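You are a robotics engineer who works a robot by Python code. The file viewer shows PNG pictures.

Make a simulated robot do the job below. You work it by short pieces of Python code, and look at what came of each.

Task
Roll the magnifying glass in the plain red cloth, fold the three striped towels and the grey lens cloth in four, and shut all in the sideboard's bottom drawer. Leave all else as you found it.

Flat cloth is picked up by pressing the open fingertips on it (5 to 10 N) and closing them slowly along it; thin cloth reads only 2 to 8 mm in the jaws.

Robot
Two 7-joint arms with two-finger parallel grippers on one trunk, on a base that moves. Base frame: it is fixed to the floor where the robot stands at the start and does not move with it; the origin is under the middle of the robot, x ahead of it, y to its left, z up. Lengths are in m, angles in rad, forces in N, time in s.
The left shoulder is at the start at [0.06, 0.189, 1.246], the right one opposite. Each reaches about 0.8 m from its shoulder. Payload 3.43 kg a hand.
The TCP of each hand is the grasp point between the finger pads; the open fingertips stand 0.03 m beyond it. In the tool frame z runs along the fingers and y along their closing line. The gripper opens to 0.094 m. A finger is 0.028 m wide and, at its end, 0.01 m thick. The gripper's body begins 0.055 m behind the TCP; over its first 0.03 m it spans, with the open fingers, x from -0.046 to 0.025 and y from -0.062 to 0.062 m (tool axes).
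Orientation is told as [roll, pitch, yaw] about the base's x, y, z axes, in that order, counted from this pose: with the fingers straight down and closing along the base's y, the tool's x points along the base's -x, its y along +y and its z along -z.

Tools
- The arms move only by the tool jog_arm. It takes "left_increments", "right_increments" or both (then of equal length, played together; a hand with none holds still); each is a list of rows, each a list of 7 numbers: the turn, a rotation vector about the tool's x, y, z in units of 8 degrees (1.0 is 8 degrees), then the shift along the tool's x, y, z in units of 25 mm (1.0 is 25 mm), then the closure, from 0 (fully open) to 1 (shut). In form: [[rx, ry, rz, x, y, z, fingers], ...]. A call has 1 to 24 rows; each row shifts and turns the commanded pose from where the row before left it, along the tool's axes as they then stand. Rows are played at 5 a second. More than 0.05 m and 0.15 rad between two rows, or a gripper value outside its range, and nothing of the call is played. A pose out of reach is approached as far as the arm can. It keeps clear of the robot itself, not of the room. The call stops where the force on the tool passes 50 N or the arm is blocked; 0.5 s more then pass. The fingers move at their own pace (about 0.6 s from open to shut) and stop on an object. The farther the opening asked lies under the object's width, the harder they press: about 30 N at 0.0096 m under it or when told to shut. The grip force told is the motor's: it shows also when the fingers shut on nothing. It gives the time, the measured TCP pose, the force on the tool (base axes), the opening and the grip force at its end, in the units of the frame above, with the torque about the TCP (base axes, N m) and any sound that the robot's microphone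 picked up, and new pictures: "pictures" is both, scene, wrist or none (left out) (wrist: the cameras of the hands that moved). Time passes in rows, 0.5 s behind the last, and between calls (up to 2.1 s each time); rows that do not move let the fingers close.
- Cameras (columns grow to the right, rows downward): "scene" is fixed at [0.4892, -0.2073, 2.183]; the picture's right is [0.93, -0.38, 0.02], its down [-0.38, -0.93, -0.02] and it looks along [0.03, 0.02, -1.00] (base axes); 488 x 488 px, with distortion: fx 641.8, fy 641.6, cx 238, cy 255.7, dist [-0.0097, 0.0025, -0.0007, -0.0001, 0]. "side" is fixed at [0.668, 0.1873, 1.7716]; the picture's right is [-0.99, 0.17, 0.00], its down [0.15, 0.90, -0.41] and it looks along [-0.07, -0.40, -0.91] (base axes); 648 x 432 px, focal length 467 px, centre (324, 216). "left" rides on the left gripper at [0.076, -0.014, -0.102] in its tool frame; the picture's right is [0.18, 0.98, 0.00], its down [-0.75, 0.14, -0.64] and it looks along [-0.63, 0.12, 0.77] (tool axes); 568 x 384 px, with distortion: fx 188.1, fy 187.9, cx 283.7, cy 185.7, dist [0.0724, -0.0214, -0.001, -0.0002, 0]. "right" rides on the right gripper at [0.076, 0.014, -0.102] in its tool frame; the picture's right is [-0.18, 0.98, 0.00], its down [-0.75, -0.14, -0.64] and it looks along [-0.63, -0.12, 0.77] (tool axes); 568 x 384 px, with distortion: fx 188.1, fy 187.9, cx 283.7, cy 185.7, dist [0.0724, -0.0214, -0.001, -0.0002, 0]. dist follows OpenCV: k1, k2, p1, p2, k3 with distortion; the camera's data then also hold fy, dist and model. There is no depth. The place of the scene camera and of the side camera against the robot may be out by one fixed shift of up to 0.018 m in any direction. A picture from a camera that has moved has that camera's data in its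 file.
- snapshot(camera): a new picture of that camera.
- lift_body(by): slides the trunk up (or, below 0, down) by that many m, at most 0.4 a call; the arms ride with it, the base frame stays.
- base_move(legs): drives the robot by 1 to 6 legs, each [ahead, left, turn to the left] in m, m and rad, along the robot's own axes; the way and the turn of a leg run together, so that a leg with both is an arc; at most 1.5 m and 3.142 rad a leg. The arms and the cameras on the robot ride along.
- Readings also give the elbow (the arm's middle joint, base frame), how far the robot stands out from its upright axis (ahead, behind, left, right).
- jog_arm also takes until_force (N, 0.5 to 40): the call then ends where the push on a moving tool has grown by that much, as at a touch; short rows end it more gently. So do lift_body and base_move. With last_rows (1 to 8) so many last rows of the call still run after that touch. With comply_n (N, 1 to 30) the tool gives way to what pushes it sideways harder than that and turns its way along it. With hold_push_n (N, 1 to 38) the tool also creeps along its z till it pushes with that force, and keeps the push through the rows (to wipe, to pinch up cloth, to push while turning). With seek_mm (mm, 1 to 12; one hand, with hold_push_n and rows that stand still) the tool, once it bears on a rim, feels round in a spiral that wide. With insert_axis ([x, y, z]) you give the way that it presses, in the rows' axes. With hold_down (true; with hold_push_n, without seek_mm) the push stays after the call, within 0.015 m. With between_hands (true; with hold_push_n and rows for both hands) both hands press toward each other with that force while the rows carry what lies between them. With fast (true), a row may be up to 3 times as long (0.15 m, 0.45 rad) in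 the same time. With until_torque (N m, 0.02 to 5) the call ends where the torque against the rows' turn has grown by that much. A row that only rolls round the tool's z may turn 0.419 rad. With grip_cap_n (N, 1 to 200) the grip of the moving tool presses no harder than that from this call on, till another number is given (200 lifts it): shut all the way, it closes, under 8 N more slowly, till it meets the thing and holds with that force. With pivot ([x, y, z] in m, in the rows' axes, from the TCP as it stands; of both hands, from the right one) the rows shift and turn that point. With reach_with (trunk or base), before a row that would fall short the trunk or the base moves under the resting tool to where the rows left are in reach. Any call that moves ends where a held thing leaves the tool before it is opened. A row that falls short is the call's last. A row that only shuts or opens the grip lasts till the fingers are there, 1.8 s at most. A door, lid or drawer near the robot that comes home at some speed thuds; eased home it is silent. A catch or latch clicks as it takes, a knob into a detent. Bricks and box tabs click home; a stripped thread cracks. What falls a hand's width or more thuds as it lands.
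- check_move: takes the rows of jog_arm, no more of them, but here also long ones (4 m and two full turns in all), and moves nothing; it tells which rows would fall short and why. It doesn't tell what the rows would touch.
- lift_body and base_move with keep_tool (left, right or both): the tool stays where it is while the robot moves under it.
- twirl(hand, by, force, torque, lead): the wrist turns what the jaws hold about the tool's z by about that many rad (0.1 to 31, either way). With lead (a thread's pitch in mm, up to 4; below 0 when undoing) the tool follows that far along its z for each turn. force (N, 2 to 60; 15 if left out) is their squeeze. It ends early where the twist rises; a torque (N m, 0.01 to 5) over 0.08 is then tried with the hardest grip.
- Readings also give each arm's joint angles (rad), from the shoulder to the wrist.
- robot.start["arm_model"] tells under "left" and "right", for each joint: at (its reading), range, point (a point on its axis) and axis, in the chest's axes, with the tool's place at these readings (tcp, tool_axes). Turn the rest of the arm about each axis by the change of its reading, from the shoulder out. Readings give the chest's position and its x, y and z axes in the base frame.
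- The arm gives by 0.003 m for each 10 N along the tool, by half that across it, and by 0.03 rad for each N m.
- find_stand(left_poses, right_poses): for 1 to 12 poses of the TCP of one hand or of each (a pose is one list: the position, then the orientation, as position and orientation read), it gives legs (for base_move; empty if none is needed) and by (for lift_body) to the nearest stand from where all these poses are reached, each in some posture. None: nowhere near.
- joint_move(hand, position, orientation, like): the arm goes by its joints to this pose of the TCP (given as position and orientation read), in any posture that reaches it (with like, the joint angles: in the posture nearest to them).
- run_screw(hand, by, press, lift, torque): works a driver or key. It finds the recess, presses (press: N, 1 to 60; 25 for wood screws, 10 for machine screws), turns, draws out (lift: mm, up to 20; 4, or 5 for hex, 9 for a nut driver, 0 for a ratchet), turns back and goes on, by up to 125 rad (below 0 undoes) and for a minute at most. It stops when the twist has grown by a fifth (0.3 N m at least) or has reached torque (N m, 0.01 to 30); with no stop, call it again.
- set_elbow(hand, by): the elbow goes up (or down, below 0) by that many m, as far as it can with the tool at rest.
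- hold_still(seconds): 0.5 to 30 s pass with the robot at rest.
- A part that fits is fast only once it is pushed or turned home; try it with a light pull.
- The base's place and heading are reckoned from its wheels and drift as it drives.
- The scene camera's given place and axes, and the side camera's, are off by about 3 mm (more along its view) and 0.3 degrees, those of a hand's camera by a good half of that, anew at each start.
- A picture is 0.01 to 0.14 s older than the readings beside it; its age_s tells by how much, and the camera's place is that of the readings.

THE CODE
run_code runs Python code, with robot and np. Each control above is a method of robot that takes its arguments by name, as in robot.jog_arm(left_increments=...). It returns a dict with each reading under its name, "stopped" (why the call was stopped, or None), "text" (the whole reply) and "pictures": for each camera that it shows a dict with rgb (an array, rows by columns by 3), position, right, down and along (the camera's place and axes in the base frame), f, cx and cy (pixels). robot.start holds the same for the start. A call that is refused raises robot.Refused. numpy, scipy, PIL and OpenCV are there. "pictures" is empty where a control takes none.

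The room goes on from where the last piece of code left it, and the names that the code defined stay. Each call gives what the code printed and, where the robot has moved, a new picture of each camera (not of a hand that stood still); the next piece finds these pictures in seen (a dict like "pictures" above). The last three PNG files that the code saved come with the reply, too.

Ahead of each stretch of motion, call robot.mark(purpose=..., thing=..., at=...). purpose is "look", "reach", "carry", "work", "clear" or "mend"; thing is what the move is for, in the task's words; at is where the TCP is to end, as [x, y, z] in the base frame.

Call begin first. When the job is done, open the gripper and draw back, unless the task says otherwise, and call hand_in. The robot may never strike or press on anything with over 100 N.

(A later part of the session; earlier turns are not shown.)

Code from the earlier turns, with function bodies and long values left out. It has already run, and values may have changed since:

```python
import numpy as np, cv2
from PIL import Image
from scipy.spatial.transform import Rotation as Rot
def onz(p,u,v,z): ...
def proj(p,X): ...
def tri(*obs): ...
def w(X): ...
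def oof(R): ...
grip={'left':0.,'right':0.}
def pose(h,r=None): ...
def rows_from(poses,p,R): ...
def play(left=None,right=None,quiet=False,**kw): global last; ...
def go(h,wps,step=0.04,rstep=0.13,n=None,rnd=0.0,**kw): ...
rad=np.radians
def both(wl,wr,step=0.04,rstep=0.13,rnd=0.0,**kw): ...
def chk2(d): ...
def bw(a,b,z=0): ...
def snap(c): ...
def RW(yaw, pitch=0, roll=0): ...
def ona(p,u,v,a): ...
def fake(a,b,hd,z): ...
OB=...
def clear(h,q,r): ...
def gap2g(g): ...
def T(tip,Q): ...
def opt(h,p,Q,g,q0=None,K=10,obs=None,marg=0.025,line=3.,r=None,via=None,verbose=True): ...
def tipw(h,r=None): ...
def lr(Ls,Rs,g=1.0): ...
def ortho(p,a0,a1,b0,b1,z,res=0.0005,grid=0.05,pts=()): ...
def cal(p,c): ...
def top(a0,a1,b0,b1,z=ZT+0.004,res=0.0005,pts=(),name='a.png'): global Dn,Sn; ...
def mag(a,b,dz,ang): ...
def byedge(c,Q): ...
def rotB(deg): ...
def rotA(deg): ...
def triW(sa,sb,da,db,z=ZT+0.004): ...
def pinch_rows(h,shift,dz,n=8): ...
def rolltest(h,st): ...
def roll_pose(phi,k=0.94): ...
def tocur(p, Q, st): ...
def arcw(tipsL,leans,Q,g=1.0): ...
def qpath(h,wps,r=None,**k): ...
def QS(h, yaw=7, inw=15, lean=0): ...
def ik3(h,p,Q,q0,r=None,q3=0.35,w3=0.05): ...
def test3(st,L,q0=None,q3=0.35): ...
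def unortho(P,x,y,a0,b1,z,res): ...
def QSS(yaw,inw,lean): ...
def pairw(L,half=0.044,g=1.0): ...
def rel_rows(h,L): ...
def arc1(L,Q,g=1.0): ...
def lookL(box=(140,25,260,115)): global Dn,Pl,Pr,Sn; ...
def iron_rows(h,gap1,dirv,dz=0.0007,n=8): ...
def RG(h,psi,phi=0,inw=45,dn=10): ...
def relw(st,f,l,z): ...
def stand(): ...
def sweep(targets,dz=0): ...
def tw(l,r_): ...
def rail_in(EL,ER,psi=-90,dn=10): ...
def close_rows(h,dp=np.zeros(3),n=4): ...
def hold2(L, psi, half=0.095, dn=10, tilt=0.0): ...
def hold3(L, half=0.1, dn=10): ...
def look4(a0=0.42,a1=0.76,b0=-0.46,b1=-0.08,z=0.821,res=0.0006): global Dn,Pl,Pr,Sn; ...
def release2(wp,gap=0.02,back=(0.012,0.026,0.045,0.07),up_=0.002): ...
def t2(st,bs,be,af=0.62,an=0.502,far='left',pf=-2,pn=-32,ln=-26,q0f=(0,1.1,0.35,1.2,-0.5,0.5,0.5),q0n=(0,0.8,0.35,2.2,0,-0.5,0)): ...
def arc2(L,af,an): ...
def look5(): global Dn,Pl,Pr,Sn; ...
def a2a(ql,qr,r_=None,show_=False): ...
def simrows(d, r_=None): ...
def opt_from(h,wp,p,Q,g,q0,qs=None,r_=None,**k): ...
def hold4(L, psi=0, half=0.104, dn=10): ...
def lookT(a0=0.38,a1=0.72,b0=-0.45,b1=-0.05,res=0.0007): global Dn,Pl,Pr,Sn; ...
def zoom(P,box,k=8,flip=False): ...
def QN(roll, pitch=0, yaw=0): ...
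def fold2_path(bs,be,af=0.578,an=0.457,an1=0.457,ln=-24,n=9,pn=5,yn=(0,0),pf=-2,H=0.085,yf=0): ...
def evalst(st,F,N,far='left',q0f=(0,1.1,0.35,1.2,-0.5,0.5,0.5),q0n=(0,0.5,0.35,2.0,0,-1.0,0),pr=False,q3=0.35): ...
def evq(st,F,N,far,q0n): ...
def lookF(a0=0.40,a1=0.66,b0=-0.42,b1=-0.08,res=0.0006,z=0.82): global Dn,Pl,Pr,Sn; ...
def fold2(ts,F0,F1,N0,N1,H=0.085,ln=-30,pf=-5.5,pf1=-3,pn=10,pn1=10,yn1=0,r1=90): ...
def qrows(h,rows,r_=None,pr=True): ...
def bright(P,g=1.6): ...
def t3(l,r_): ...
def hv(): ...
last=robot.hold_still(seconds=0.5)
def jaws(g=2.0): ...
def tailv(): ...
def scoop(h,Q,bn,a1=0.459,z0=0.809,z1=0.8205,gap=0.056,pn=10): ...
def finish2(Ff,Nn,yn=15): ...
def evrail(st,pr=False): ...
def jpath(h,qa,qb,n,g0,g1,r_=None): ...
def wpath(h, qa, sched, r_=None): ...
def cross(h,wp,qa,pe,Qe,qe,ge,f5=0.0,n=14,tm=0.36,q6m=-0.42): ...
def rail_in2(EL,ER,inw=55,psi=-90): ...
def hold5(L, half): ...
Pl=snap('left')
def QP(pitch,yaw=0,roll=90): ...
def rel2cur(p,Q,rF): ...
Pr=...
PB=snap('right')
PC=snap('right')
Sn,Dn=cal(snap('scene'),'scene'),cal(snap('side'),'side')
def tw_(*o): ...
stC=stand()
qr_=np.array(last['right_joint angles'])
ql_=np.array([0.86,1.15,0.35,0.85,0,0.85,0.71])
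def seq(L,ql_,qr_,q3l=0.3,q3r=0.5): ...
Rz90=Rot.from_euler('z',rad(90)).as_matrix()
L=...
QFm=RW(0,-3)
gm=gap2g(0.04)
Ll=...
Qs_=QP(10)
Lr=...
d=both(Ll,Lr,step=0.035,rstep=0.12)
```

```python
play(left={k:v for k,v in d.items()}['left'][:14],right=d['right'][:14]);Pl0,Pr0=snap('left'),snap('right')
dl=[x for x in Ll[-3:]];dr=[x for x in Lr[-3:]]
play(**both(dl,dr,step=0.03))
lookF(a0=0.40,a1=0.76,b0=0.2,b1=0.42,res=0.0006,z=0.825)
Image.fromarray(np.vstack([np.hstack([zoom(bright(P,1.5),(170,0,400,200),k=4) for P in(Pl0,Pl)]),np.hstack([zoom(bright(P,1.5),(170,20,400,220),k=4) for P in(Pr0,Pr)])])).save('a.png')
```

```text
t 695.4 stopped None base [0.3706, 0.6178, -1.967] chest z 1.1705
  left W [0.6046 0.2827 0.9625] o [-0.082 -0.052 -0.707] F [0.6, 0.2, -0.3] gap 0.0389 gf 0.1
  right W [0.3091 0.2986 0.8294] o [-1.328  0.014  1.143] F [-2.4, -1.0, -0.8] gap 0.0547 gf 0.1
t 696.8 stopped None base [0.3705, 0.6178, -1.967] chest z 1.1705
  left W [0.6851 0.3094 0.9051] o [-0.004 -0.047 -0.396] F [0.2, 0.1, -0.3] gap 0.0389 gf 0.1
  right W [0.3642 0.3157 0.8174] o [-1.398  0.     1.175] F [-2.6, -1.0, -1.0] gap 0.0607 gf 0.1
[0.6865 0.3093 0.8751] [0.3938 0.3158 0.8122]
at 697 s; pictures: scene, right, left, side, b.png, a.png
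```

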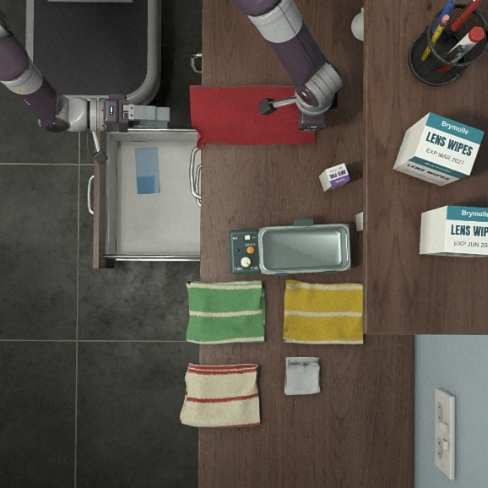

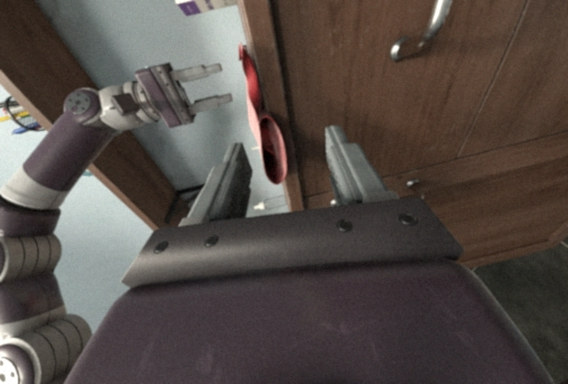

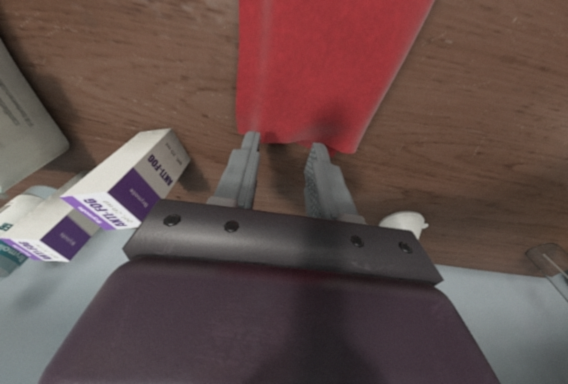

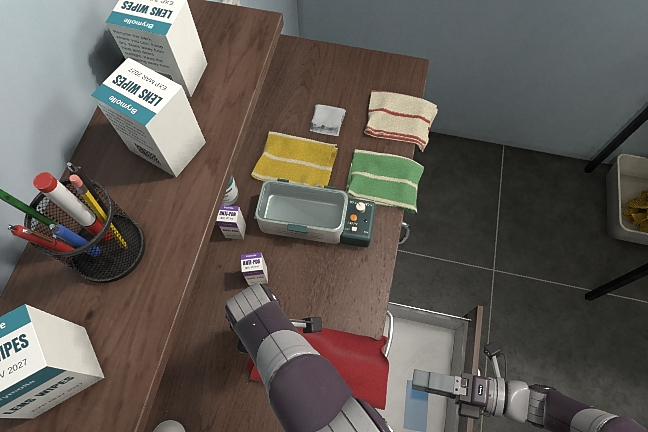

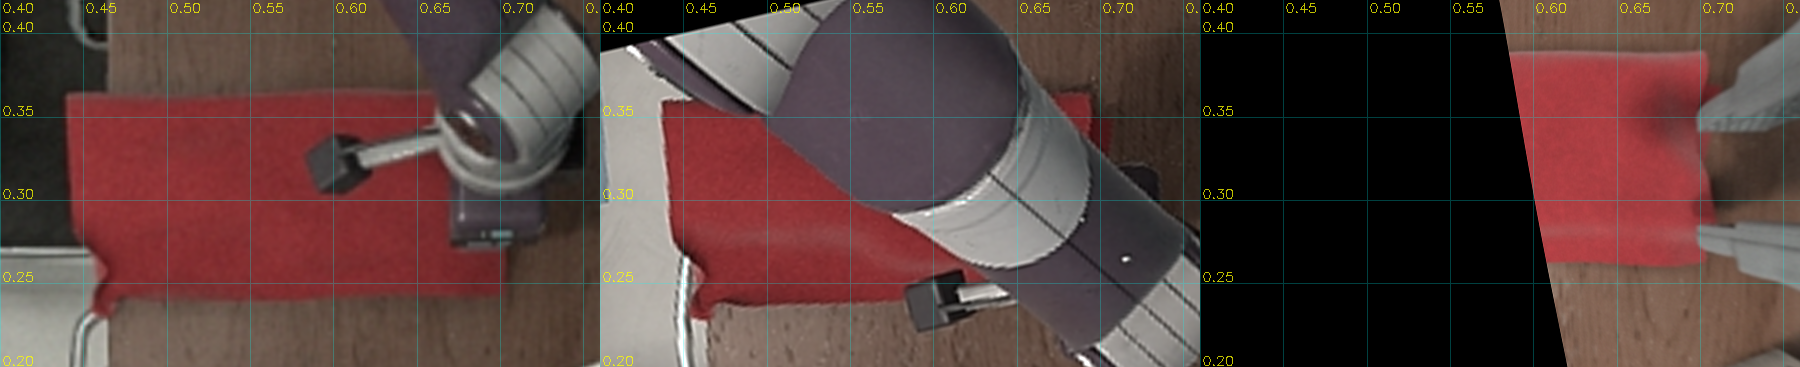

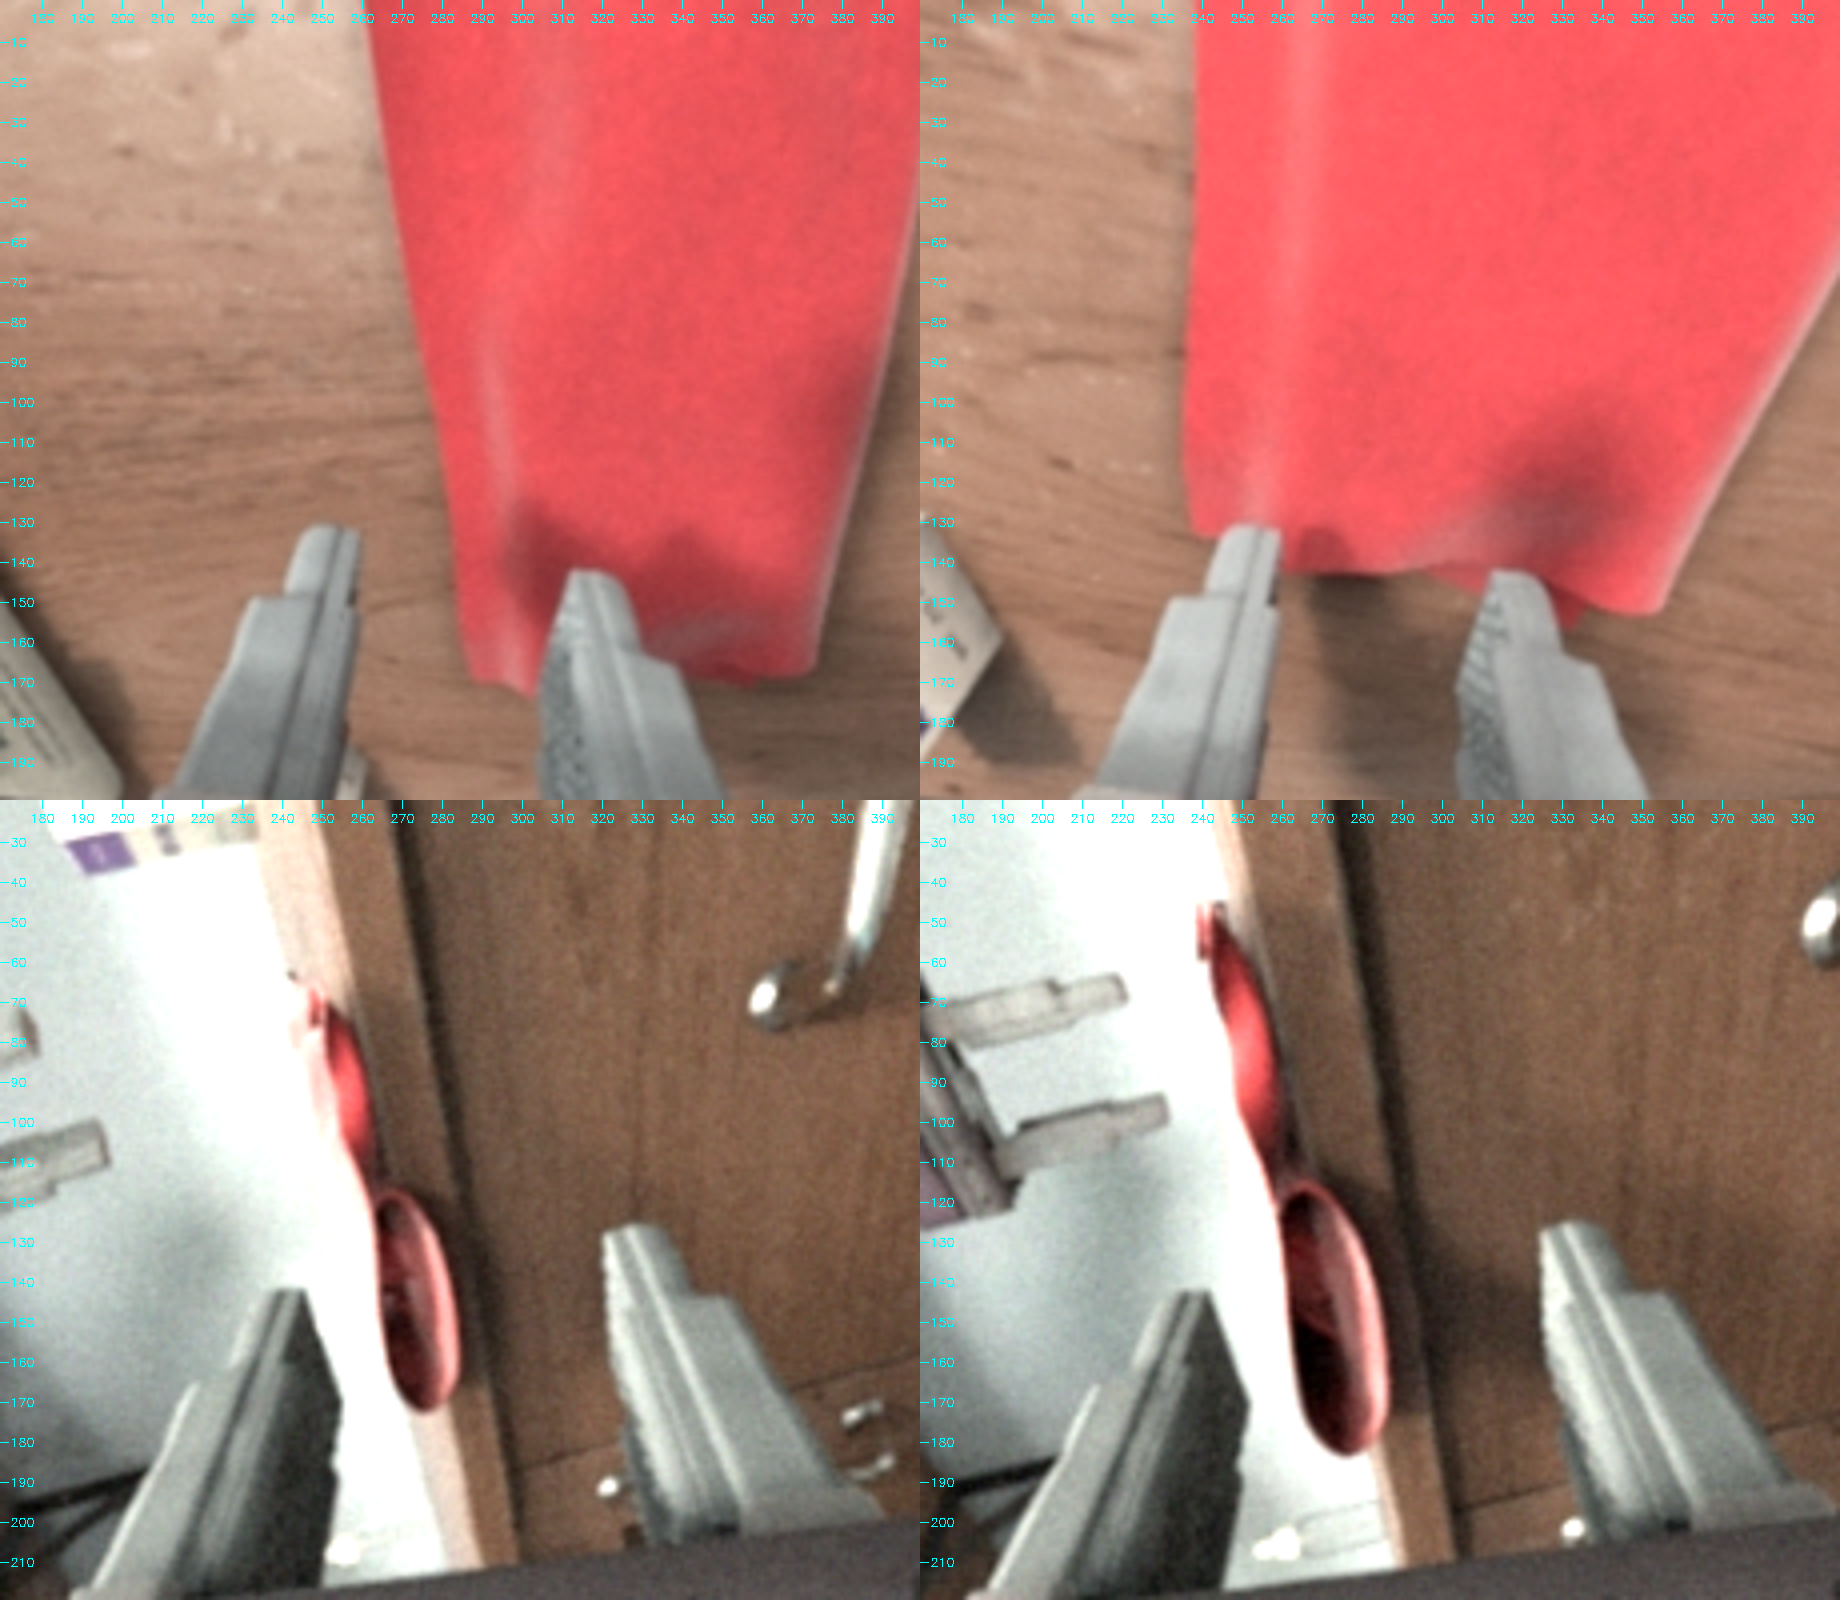

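```python
def gam(P,g=0.55):
    q=dict(P);q['rgb']=(255*(P['rgb']/255.)**g).astype(np.uint8);return q
def avg(c,n=4):
    Ps=[snap(c) for _ in range(n)];q=dict(Ps[0]);q['rgb']=np.mean([p['rgb'] for p in Ps],0).astype(np.uint8);return q
Pa=avg('right',6)
Image.fromarray(np.hstack([zoom(gam(P),(225,35,305,195),k=8) for P in(Pr0,Pa)])).save('a.png')
tw_((Pr0,267,117),(Pr,265.5,114.5));tw_((Pr0,275.5,172.5),(Pr,276,183));tw_((Pr0,284,150),(Pr,286.5,158));tw_((Pr0,263.5,145),(Pr,262,150))
for P in(Pr0,Pr):print(w(P['position']).round(3))
for uv in((265.5,114.5),(276,183),(286.5,158),(262,150),(243,45)):print(uv,[w(ona(Pr,*uv,a)).round(3) for a in(0.44,0.45)])
Image.fromarray(np.hstack([ortho(gam(P,0.8),0.42,0.76,0.22,0.42,0.83,0.0004) for P in(Pl0,Pl)])).save('b.png')
```

```text
[0.453 0.302 0.817] [0.0002, 0.0002]
[0.44  0.378 0.825] [0.0, 0.0]
[0.425 0.339 0.807] [0.0003, 0.0003]
[0.452 0.337 0.83 ] [0.0005, 0.0005]
[0.203 0.226 0.84 ]
[0.26 0.24 0.82]
(265.5, 114.5) [array([0.44 , 0.298, 0.817]), array([0.45 , 0.301, 0.817])]
(276, 183) [array([0.44 , 0.379, 0.825]), array([0.45 , 0.386, 0.825])]
(286.5, 158) [array([0.44 , 0.348, 0.806]), array([0.45 , 0.354, 0.805])]
(262, 150) [array([0.44 , 0.332, 0.83 ]), array([0.45 , 0.337, 0.83 ])]
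(243, 45) [array([0.44 , 0.246, 0.821]), array([0.45 , 0.247, 0.821])]
at 697 s; pictures: a.png, b.png
```

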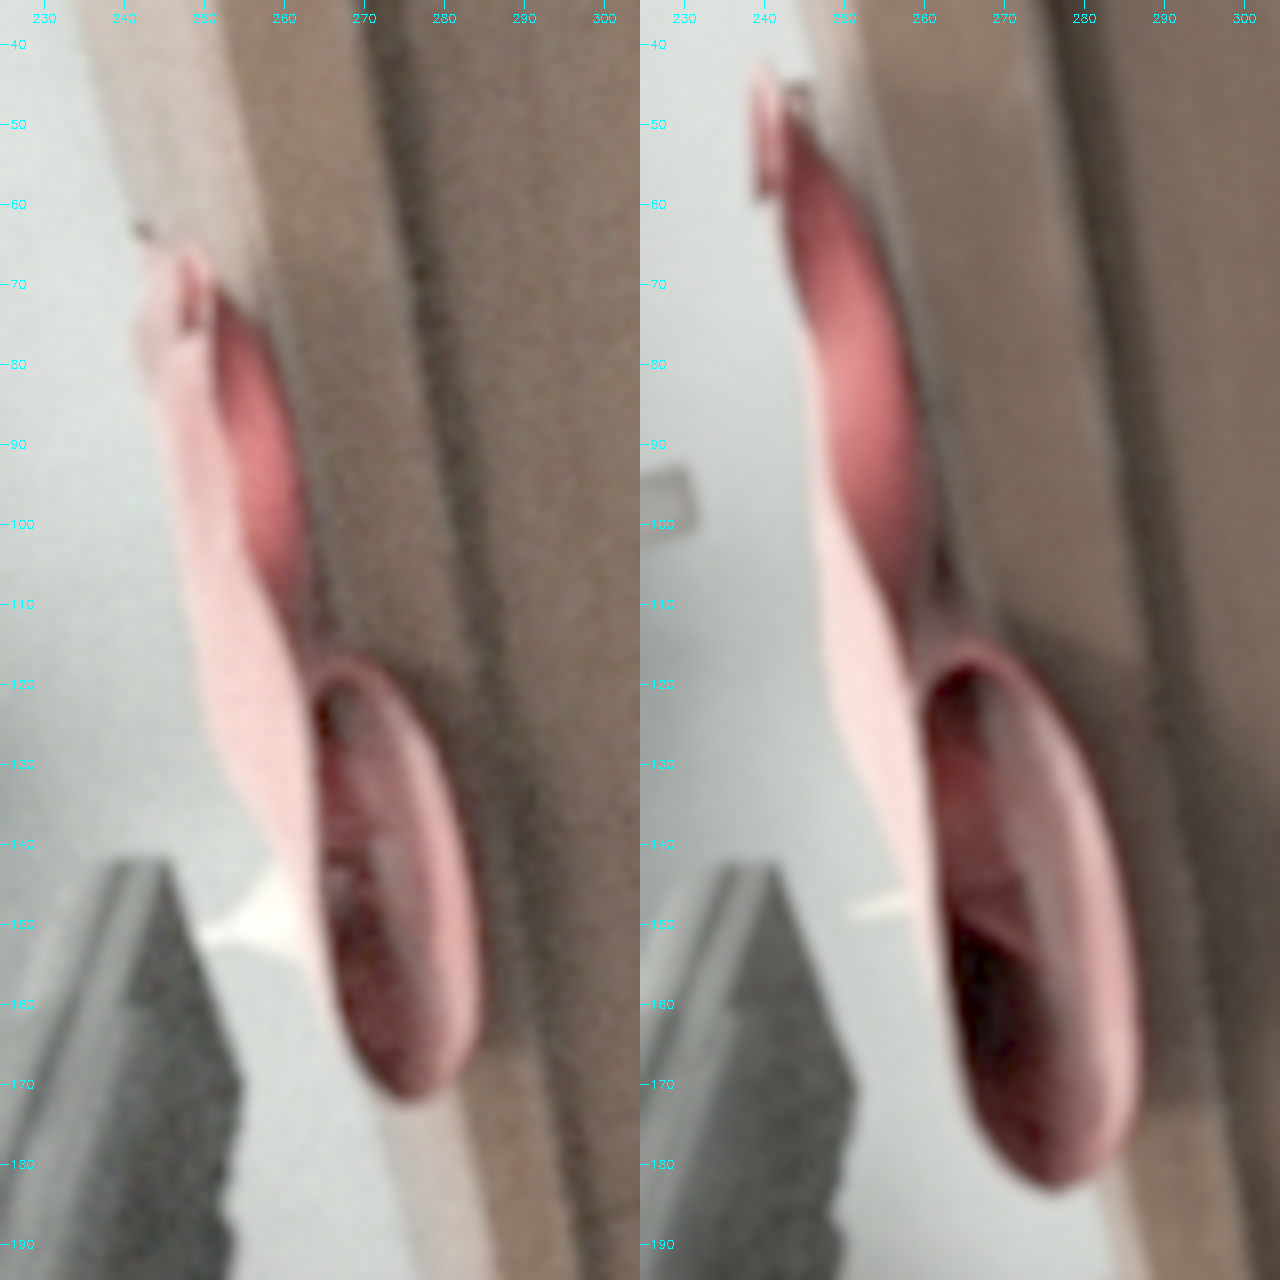

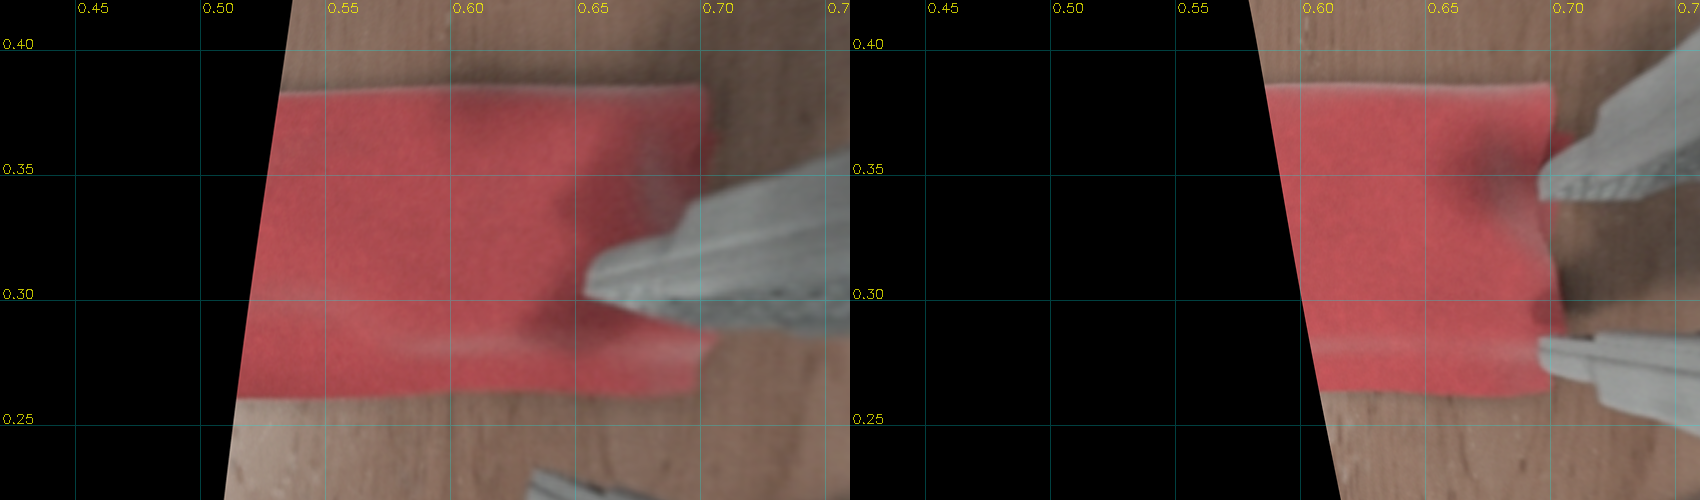

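```python
print(proj(Pr,[bw(0.4623,0.2,0.817),bw(0.4623,0.2,0.7975),bw(0.4623,0.42,0.817),bw(0.4623,0.42,0.7975)]).round(1))
for uv in((252.5,22),(274,22),(288.5,210),(302,207)):print(uv,w(ona(Pr,*uv,0.4623)).round(4))
d=both([(T((0.688,0.334,0.85),QFm),QFm,gm)],[(T((0.425,0.336,0.813),Qs_),Qs_,gap2g(0.058))],step=0.014)
play(**d);lookF(a0=0.40,a1=0.76,b0=0.2,b1=0.42,res=0.0006,z=0.825)
```

```text
[[225.2 -46.6]
 [253.9 -53.4]
 [285.1 194.4]
 [298.2 191. ]]
(252.5, 22) [0.4623 0.2352 0.8092]
(274, 22) [0.4623 0.2382 0.7924]
(288.5, 210) [0.4623 0.4531 0.8177]
(302, 207) [0.4623 0.4542 0.7962]
t 698.4 stopped None base [0.3706, 0.6178, -1.967] chest z 1.1705
  left W [0.6873 0.3339 0.88  ] o [ 0.005 -0.056 -0.398] F [0.4, 0.0, -0.3] gap 0.0389 gf 0.0
  right W [0.3949 0.3357 0.8184] o [-1.394  0.     1.173] F [-2.6, -1.0, -1.0] gap 0.0578 gf 0.0
[0.689 0.334 0.85 ] [0.4244 0.3357 0.8131]
at 698 s; pictures: scene, right, left, side, a.png, b.png
```

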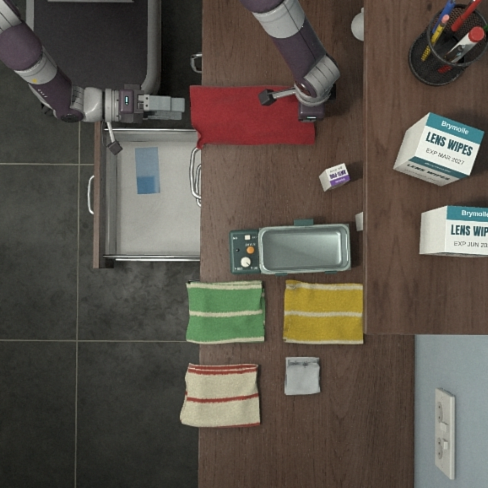

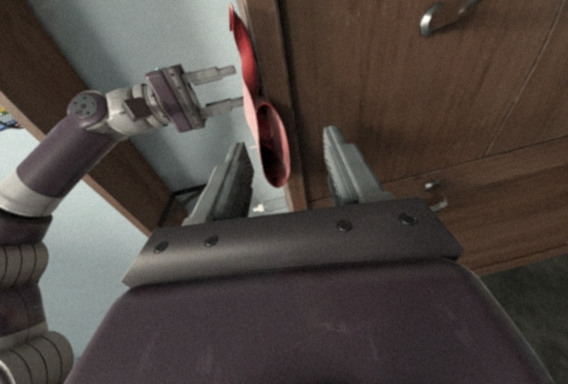

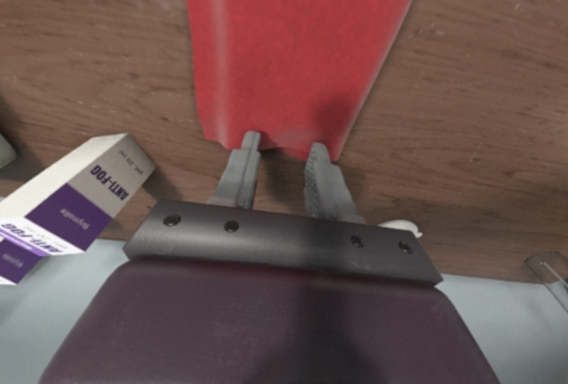

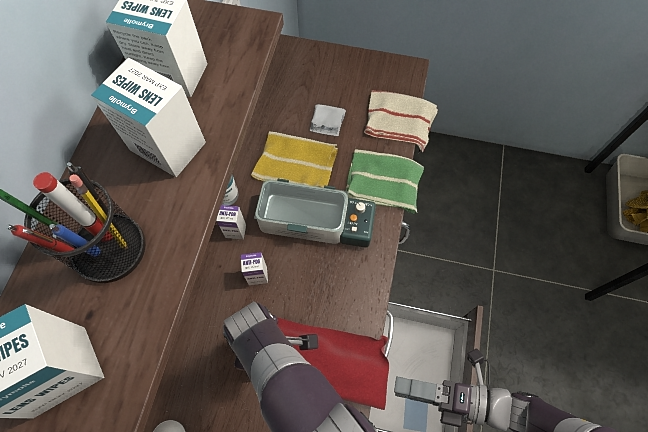

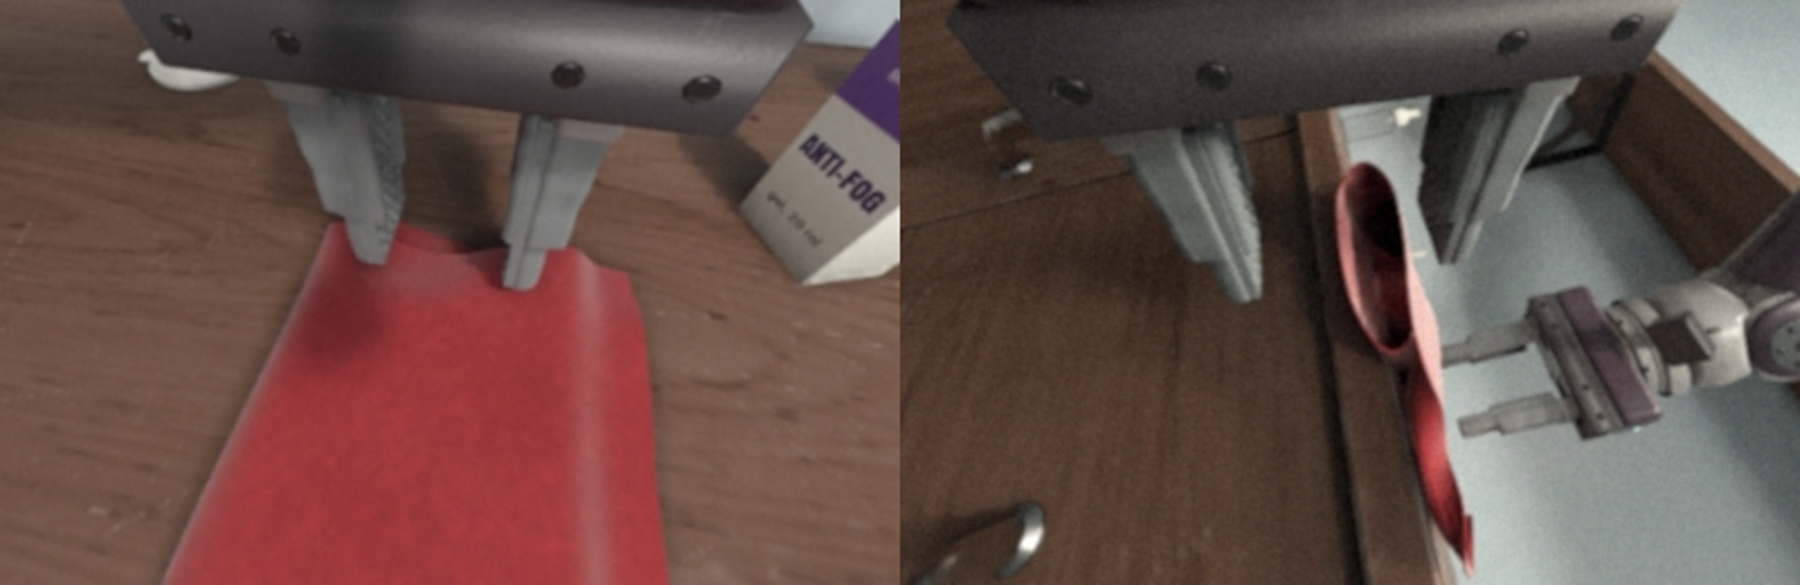

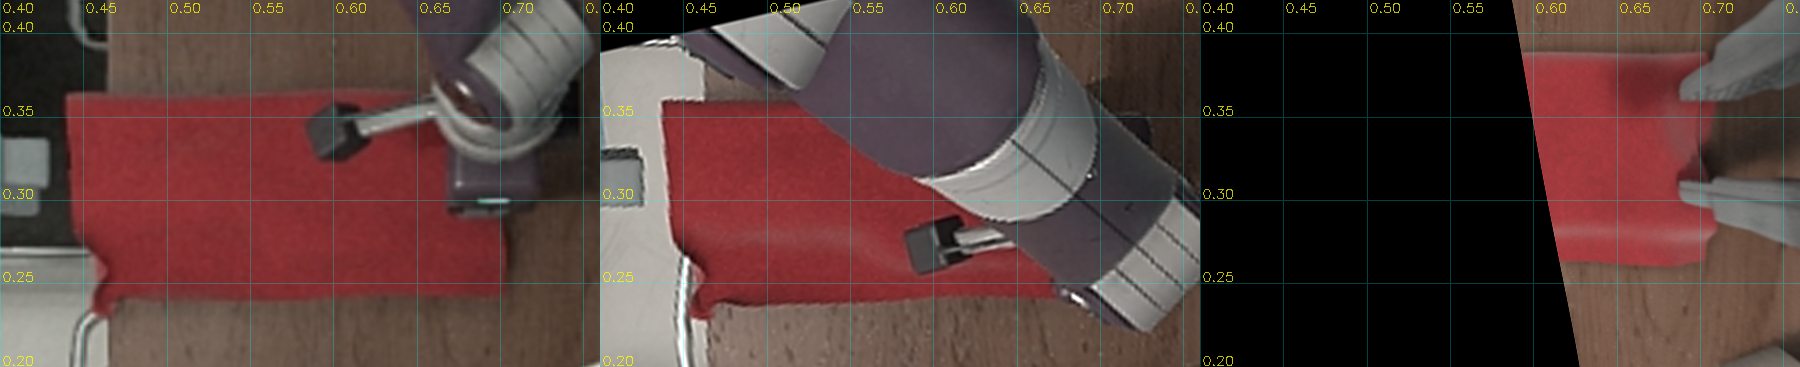

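```python
def scoop2(h,Q,bn,a1=0.461,z0=0.810,z1=0.8205,gap=0.056,pn=10,pre=True):
    da=gap/2*np.sin(rad(pn))
    go(h,[(T((a1+da,bn,z0),Q),Q,gap2g(gap))],step=0.014,until_force=6)
    L=[(T((a1+da*(1-t),bn,z0+(z1-z0)*min(1,t*1.25)),Q),Q,gap2g(gap*(1-t))) for t in(0.25,0.5,0.75)]+[(T((a1,bn,z1),Q),Q,1.0)]*3
    play(**{h:rel_rows(h,L)})
scoop2('right',Qs_,0.336,z0=0.814)
go('left',[(T((0.687,0.334,0.829),QFm),QFm,gm)],step=0.011)
go('left',[(T((0.687,0.334,0.817),QFm),QFm,gm)],step=0.002,until_force=3.5);print(tipw('left'))
lookF(a0=0.40,a1=0.76,b0=0.2,b1=0.42,res=0.0006,z=0.825)
```

```text
t 700.5 stopped None base [0.3706, 0.6178, -1.967] chest z 1.1704
  right W [0.4364 0.3364 0.8191] o [-1.394  0.     1.175] F [-2.6, -1.1, -0.9] gap 0.0578 gf 0.1
t 701.7 stopped None base [0.3706, 0.6178, -1.967] chest z 1.1704
  right W [0.4318 0.3363 0.8261] o [-1.401  0.002  1.173] F [-2.1, -1.2, 0.2] gap 0.0029 gf 30.2
t 702.6 stopped None base [0.3706, 0.6178, -1.967] chest z 1.1704
  left W [0.6851 0.3342 0.8586] o [-0.002 -0.054 -0.398] F [1.1, -0.3, 1.3] gap 0.0389 gf 0.1
t 704.4 stopped stopped in row 6 (left hand): the force on the tool changed by as much as was asked; the commanded pose now lies on the row's line, as far along as the tool got base [0.3706, 0.6178, -1.967] chest z 1.1704
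  left W [0.6857 0.3339 0.8536] o [-0.002 -0.054 -0.398] F [0.7, 0.1, 2.1] gap 0.0386 gf 0.1
[0.6873 0.3338 0.8236]
[0.6873 0.3338 0.8236] [0.4615 0.3364 0.8211]
at 704 s; pictures: scene, right, left, side, a.png, b.png
```

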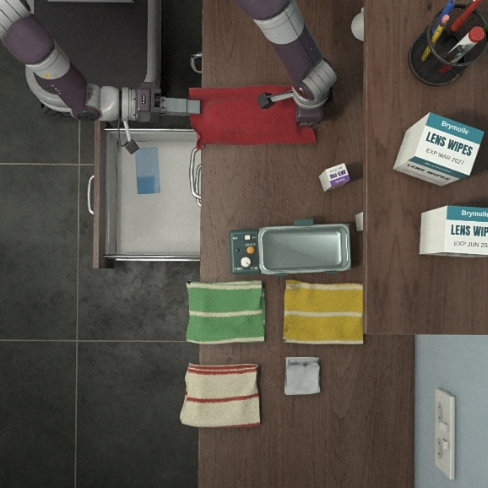

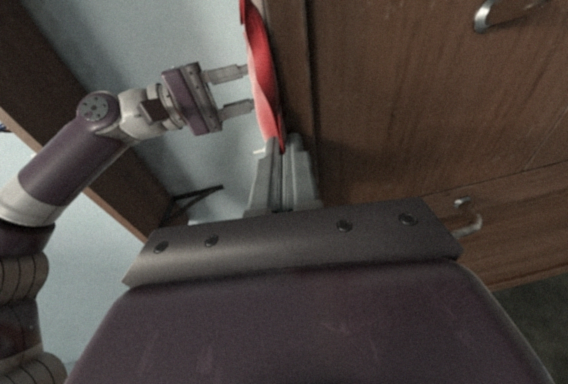

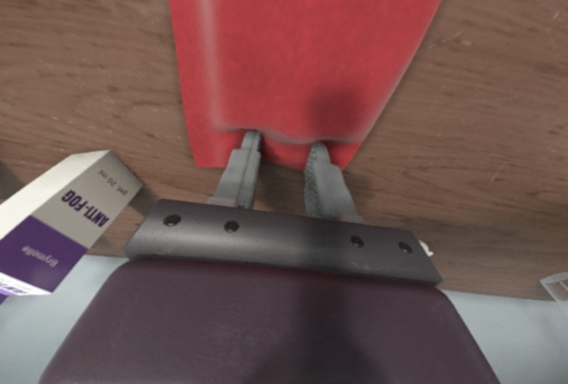

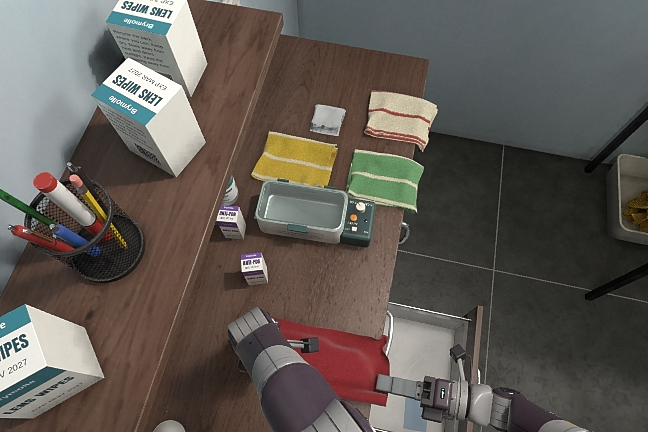

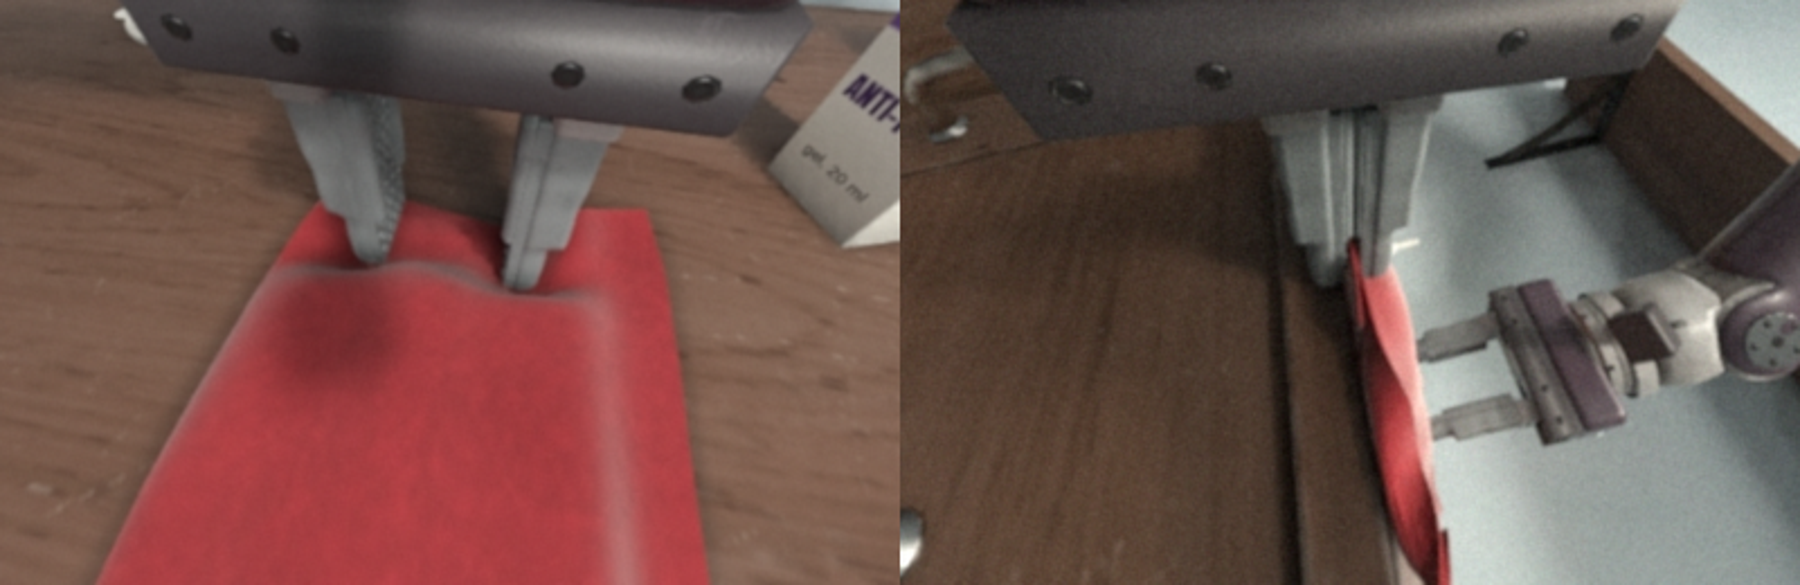

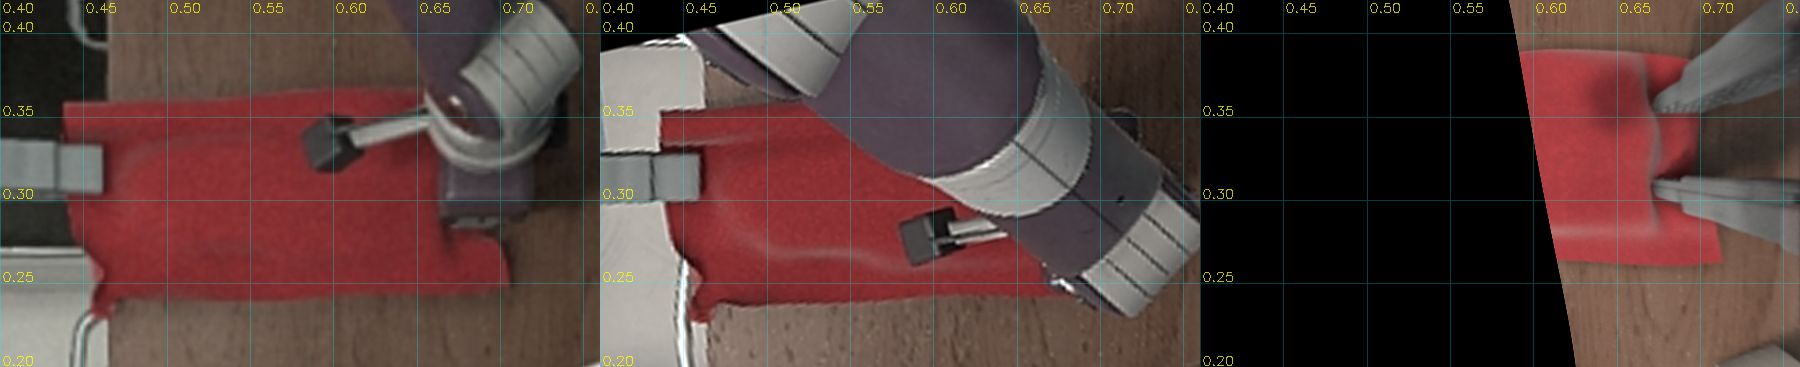

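```python
p,Q=pose('left');g0=grip['left']
L=[(p,Q,g0)]*2+[(p,Q,g0+(1-g0)*i/8) for i in range(1,9)]+[(p,Q,1.0)]
play(left=rows_from(L,p,Q),hold_push_n=7);print(tipw('left'))
lookF(a0=0.40,a1=0.76,b0=0.2,b1=0.42,res=0.0006,z=0.825)
```

```text
t 712.0 stopped None base [0.3706, 0.6178, -1.967] chest z 1.1706
  left W [0.6859 0.3336 0.8527] o [-0.002 -0.047 -0.403] F [-0.2, -1.2, 7.4] gap 0.0072 gf 6.5
[0.6873 0.3336 0.8227]
[0.6873 0.3336 0.8227] [0.4614 0.3365 0.8214]
at 712 s; pictures: scene, left, side, a.png, b.png
```

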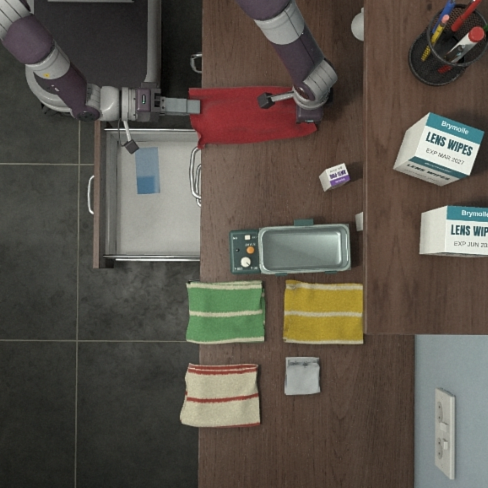

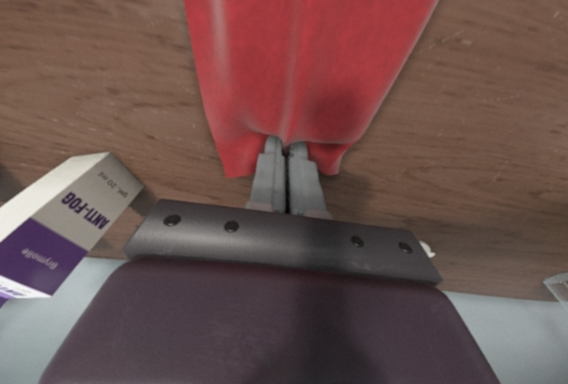

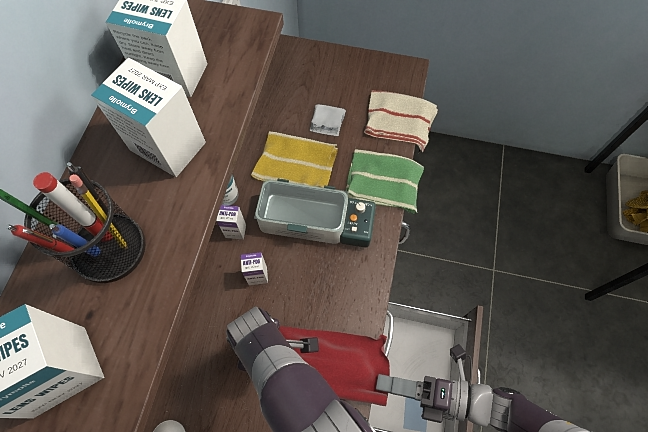

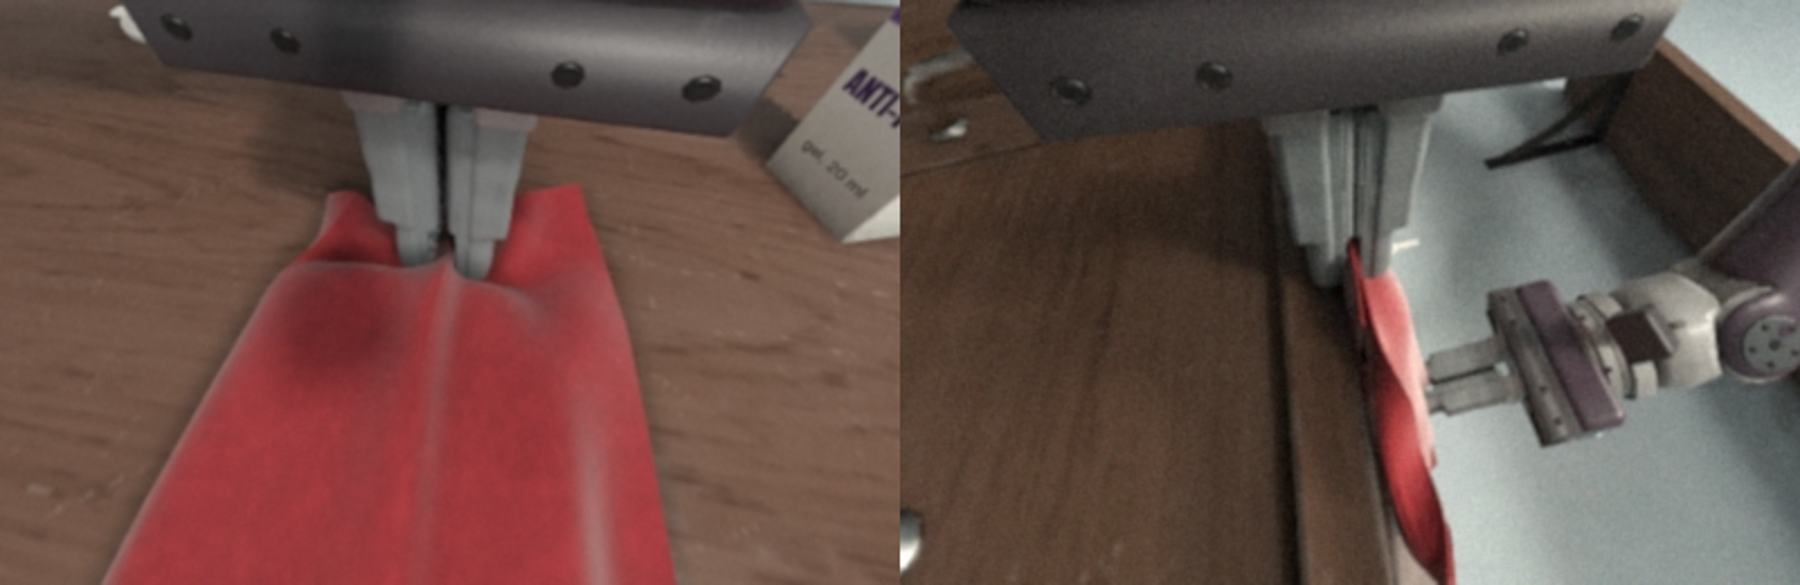

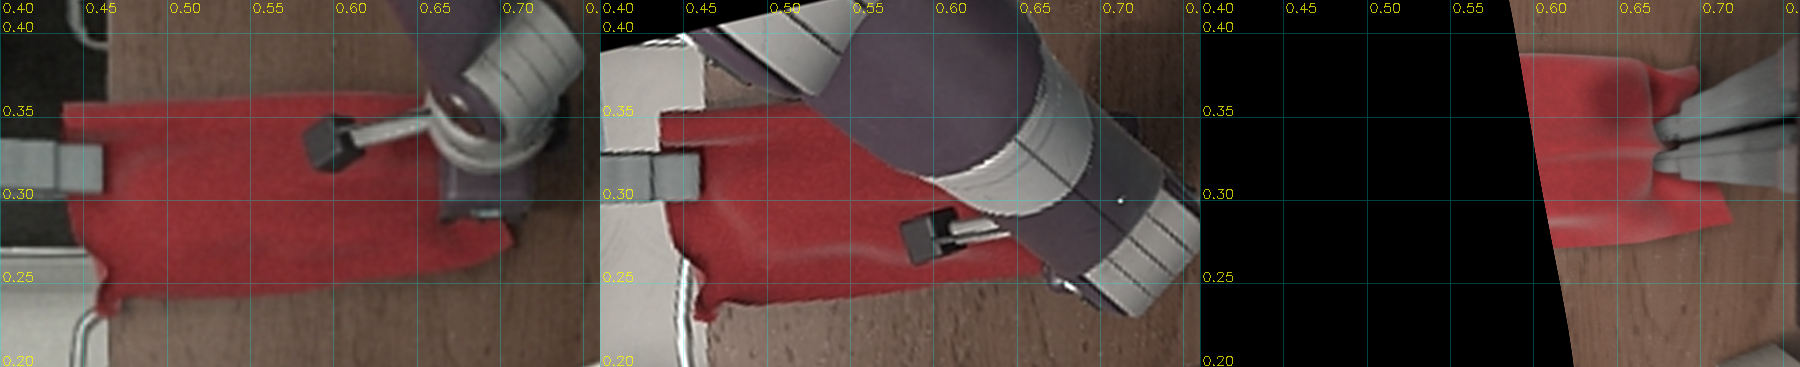

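```python
robot.mark(purpose='carry',thing='red roll with the magnifying glass',at=[float(x) for x in bw(0.24,0.355,0.15)])
wl=[(T((0.6855,0.334,0.835),QFm),QFm,1.0),(T((0.683,0.334,0.853),QFm),QFm,1.0)]
wr=[(T((0.4615,0.336,0.830),QP(12)),QP(12),1.0),(T((0.4625,0.336,0.847),QP(15)),QP(15),1.0)]
d=both(wl,wr,step=0.006);d={h:v+[[0,0,0,0,0,0,1.0]]*2 for h,v in d.items()}
play(**d);lookF(a0=0.40,a1=0.76,b0=0.2,b1=0.42,res=0.0006,z=0.85)
```

```text
t 713.7 stopped None base [0.3706, 0.6178, -1.967] chest z 1.1706
  left W [0.6811 0.3347 0.88  ] o [ 0.    -0.056 -0.398] F [0.5, 0.0, -0.2] gap 0.0029 gf 30.0
  right W [0.4334 0.3363 0.8542] o [-1.305 -0.004  1.169] F [-2.3, -0.8, -1.2] gap 0.0029 gf 30.3
[0.6828 0.3347 0.85  ] [0.4623 0.3362 0.8463]
at 714 s; pictures: scene, right, left, side, a.png, b.png
```

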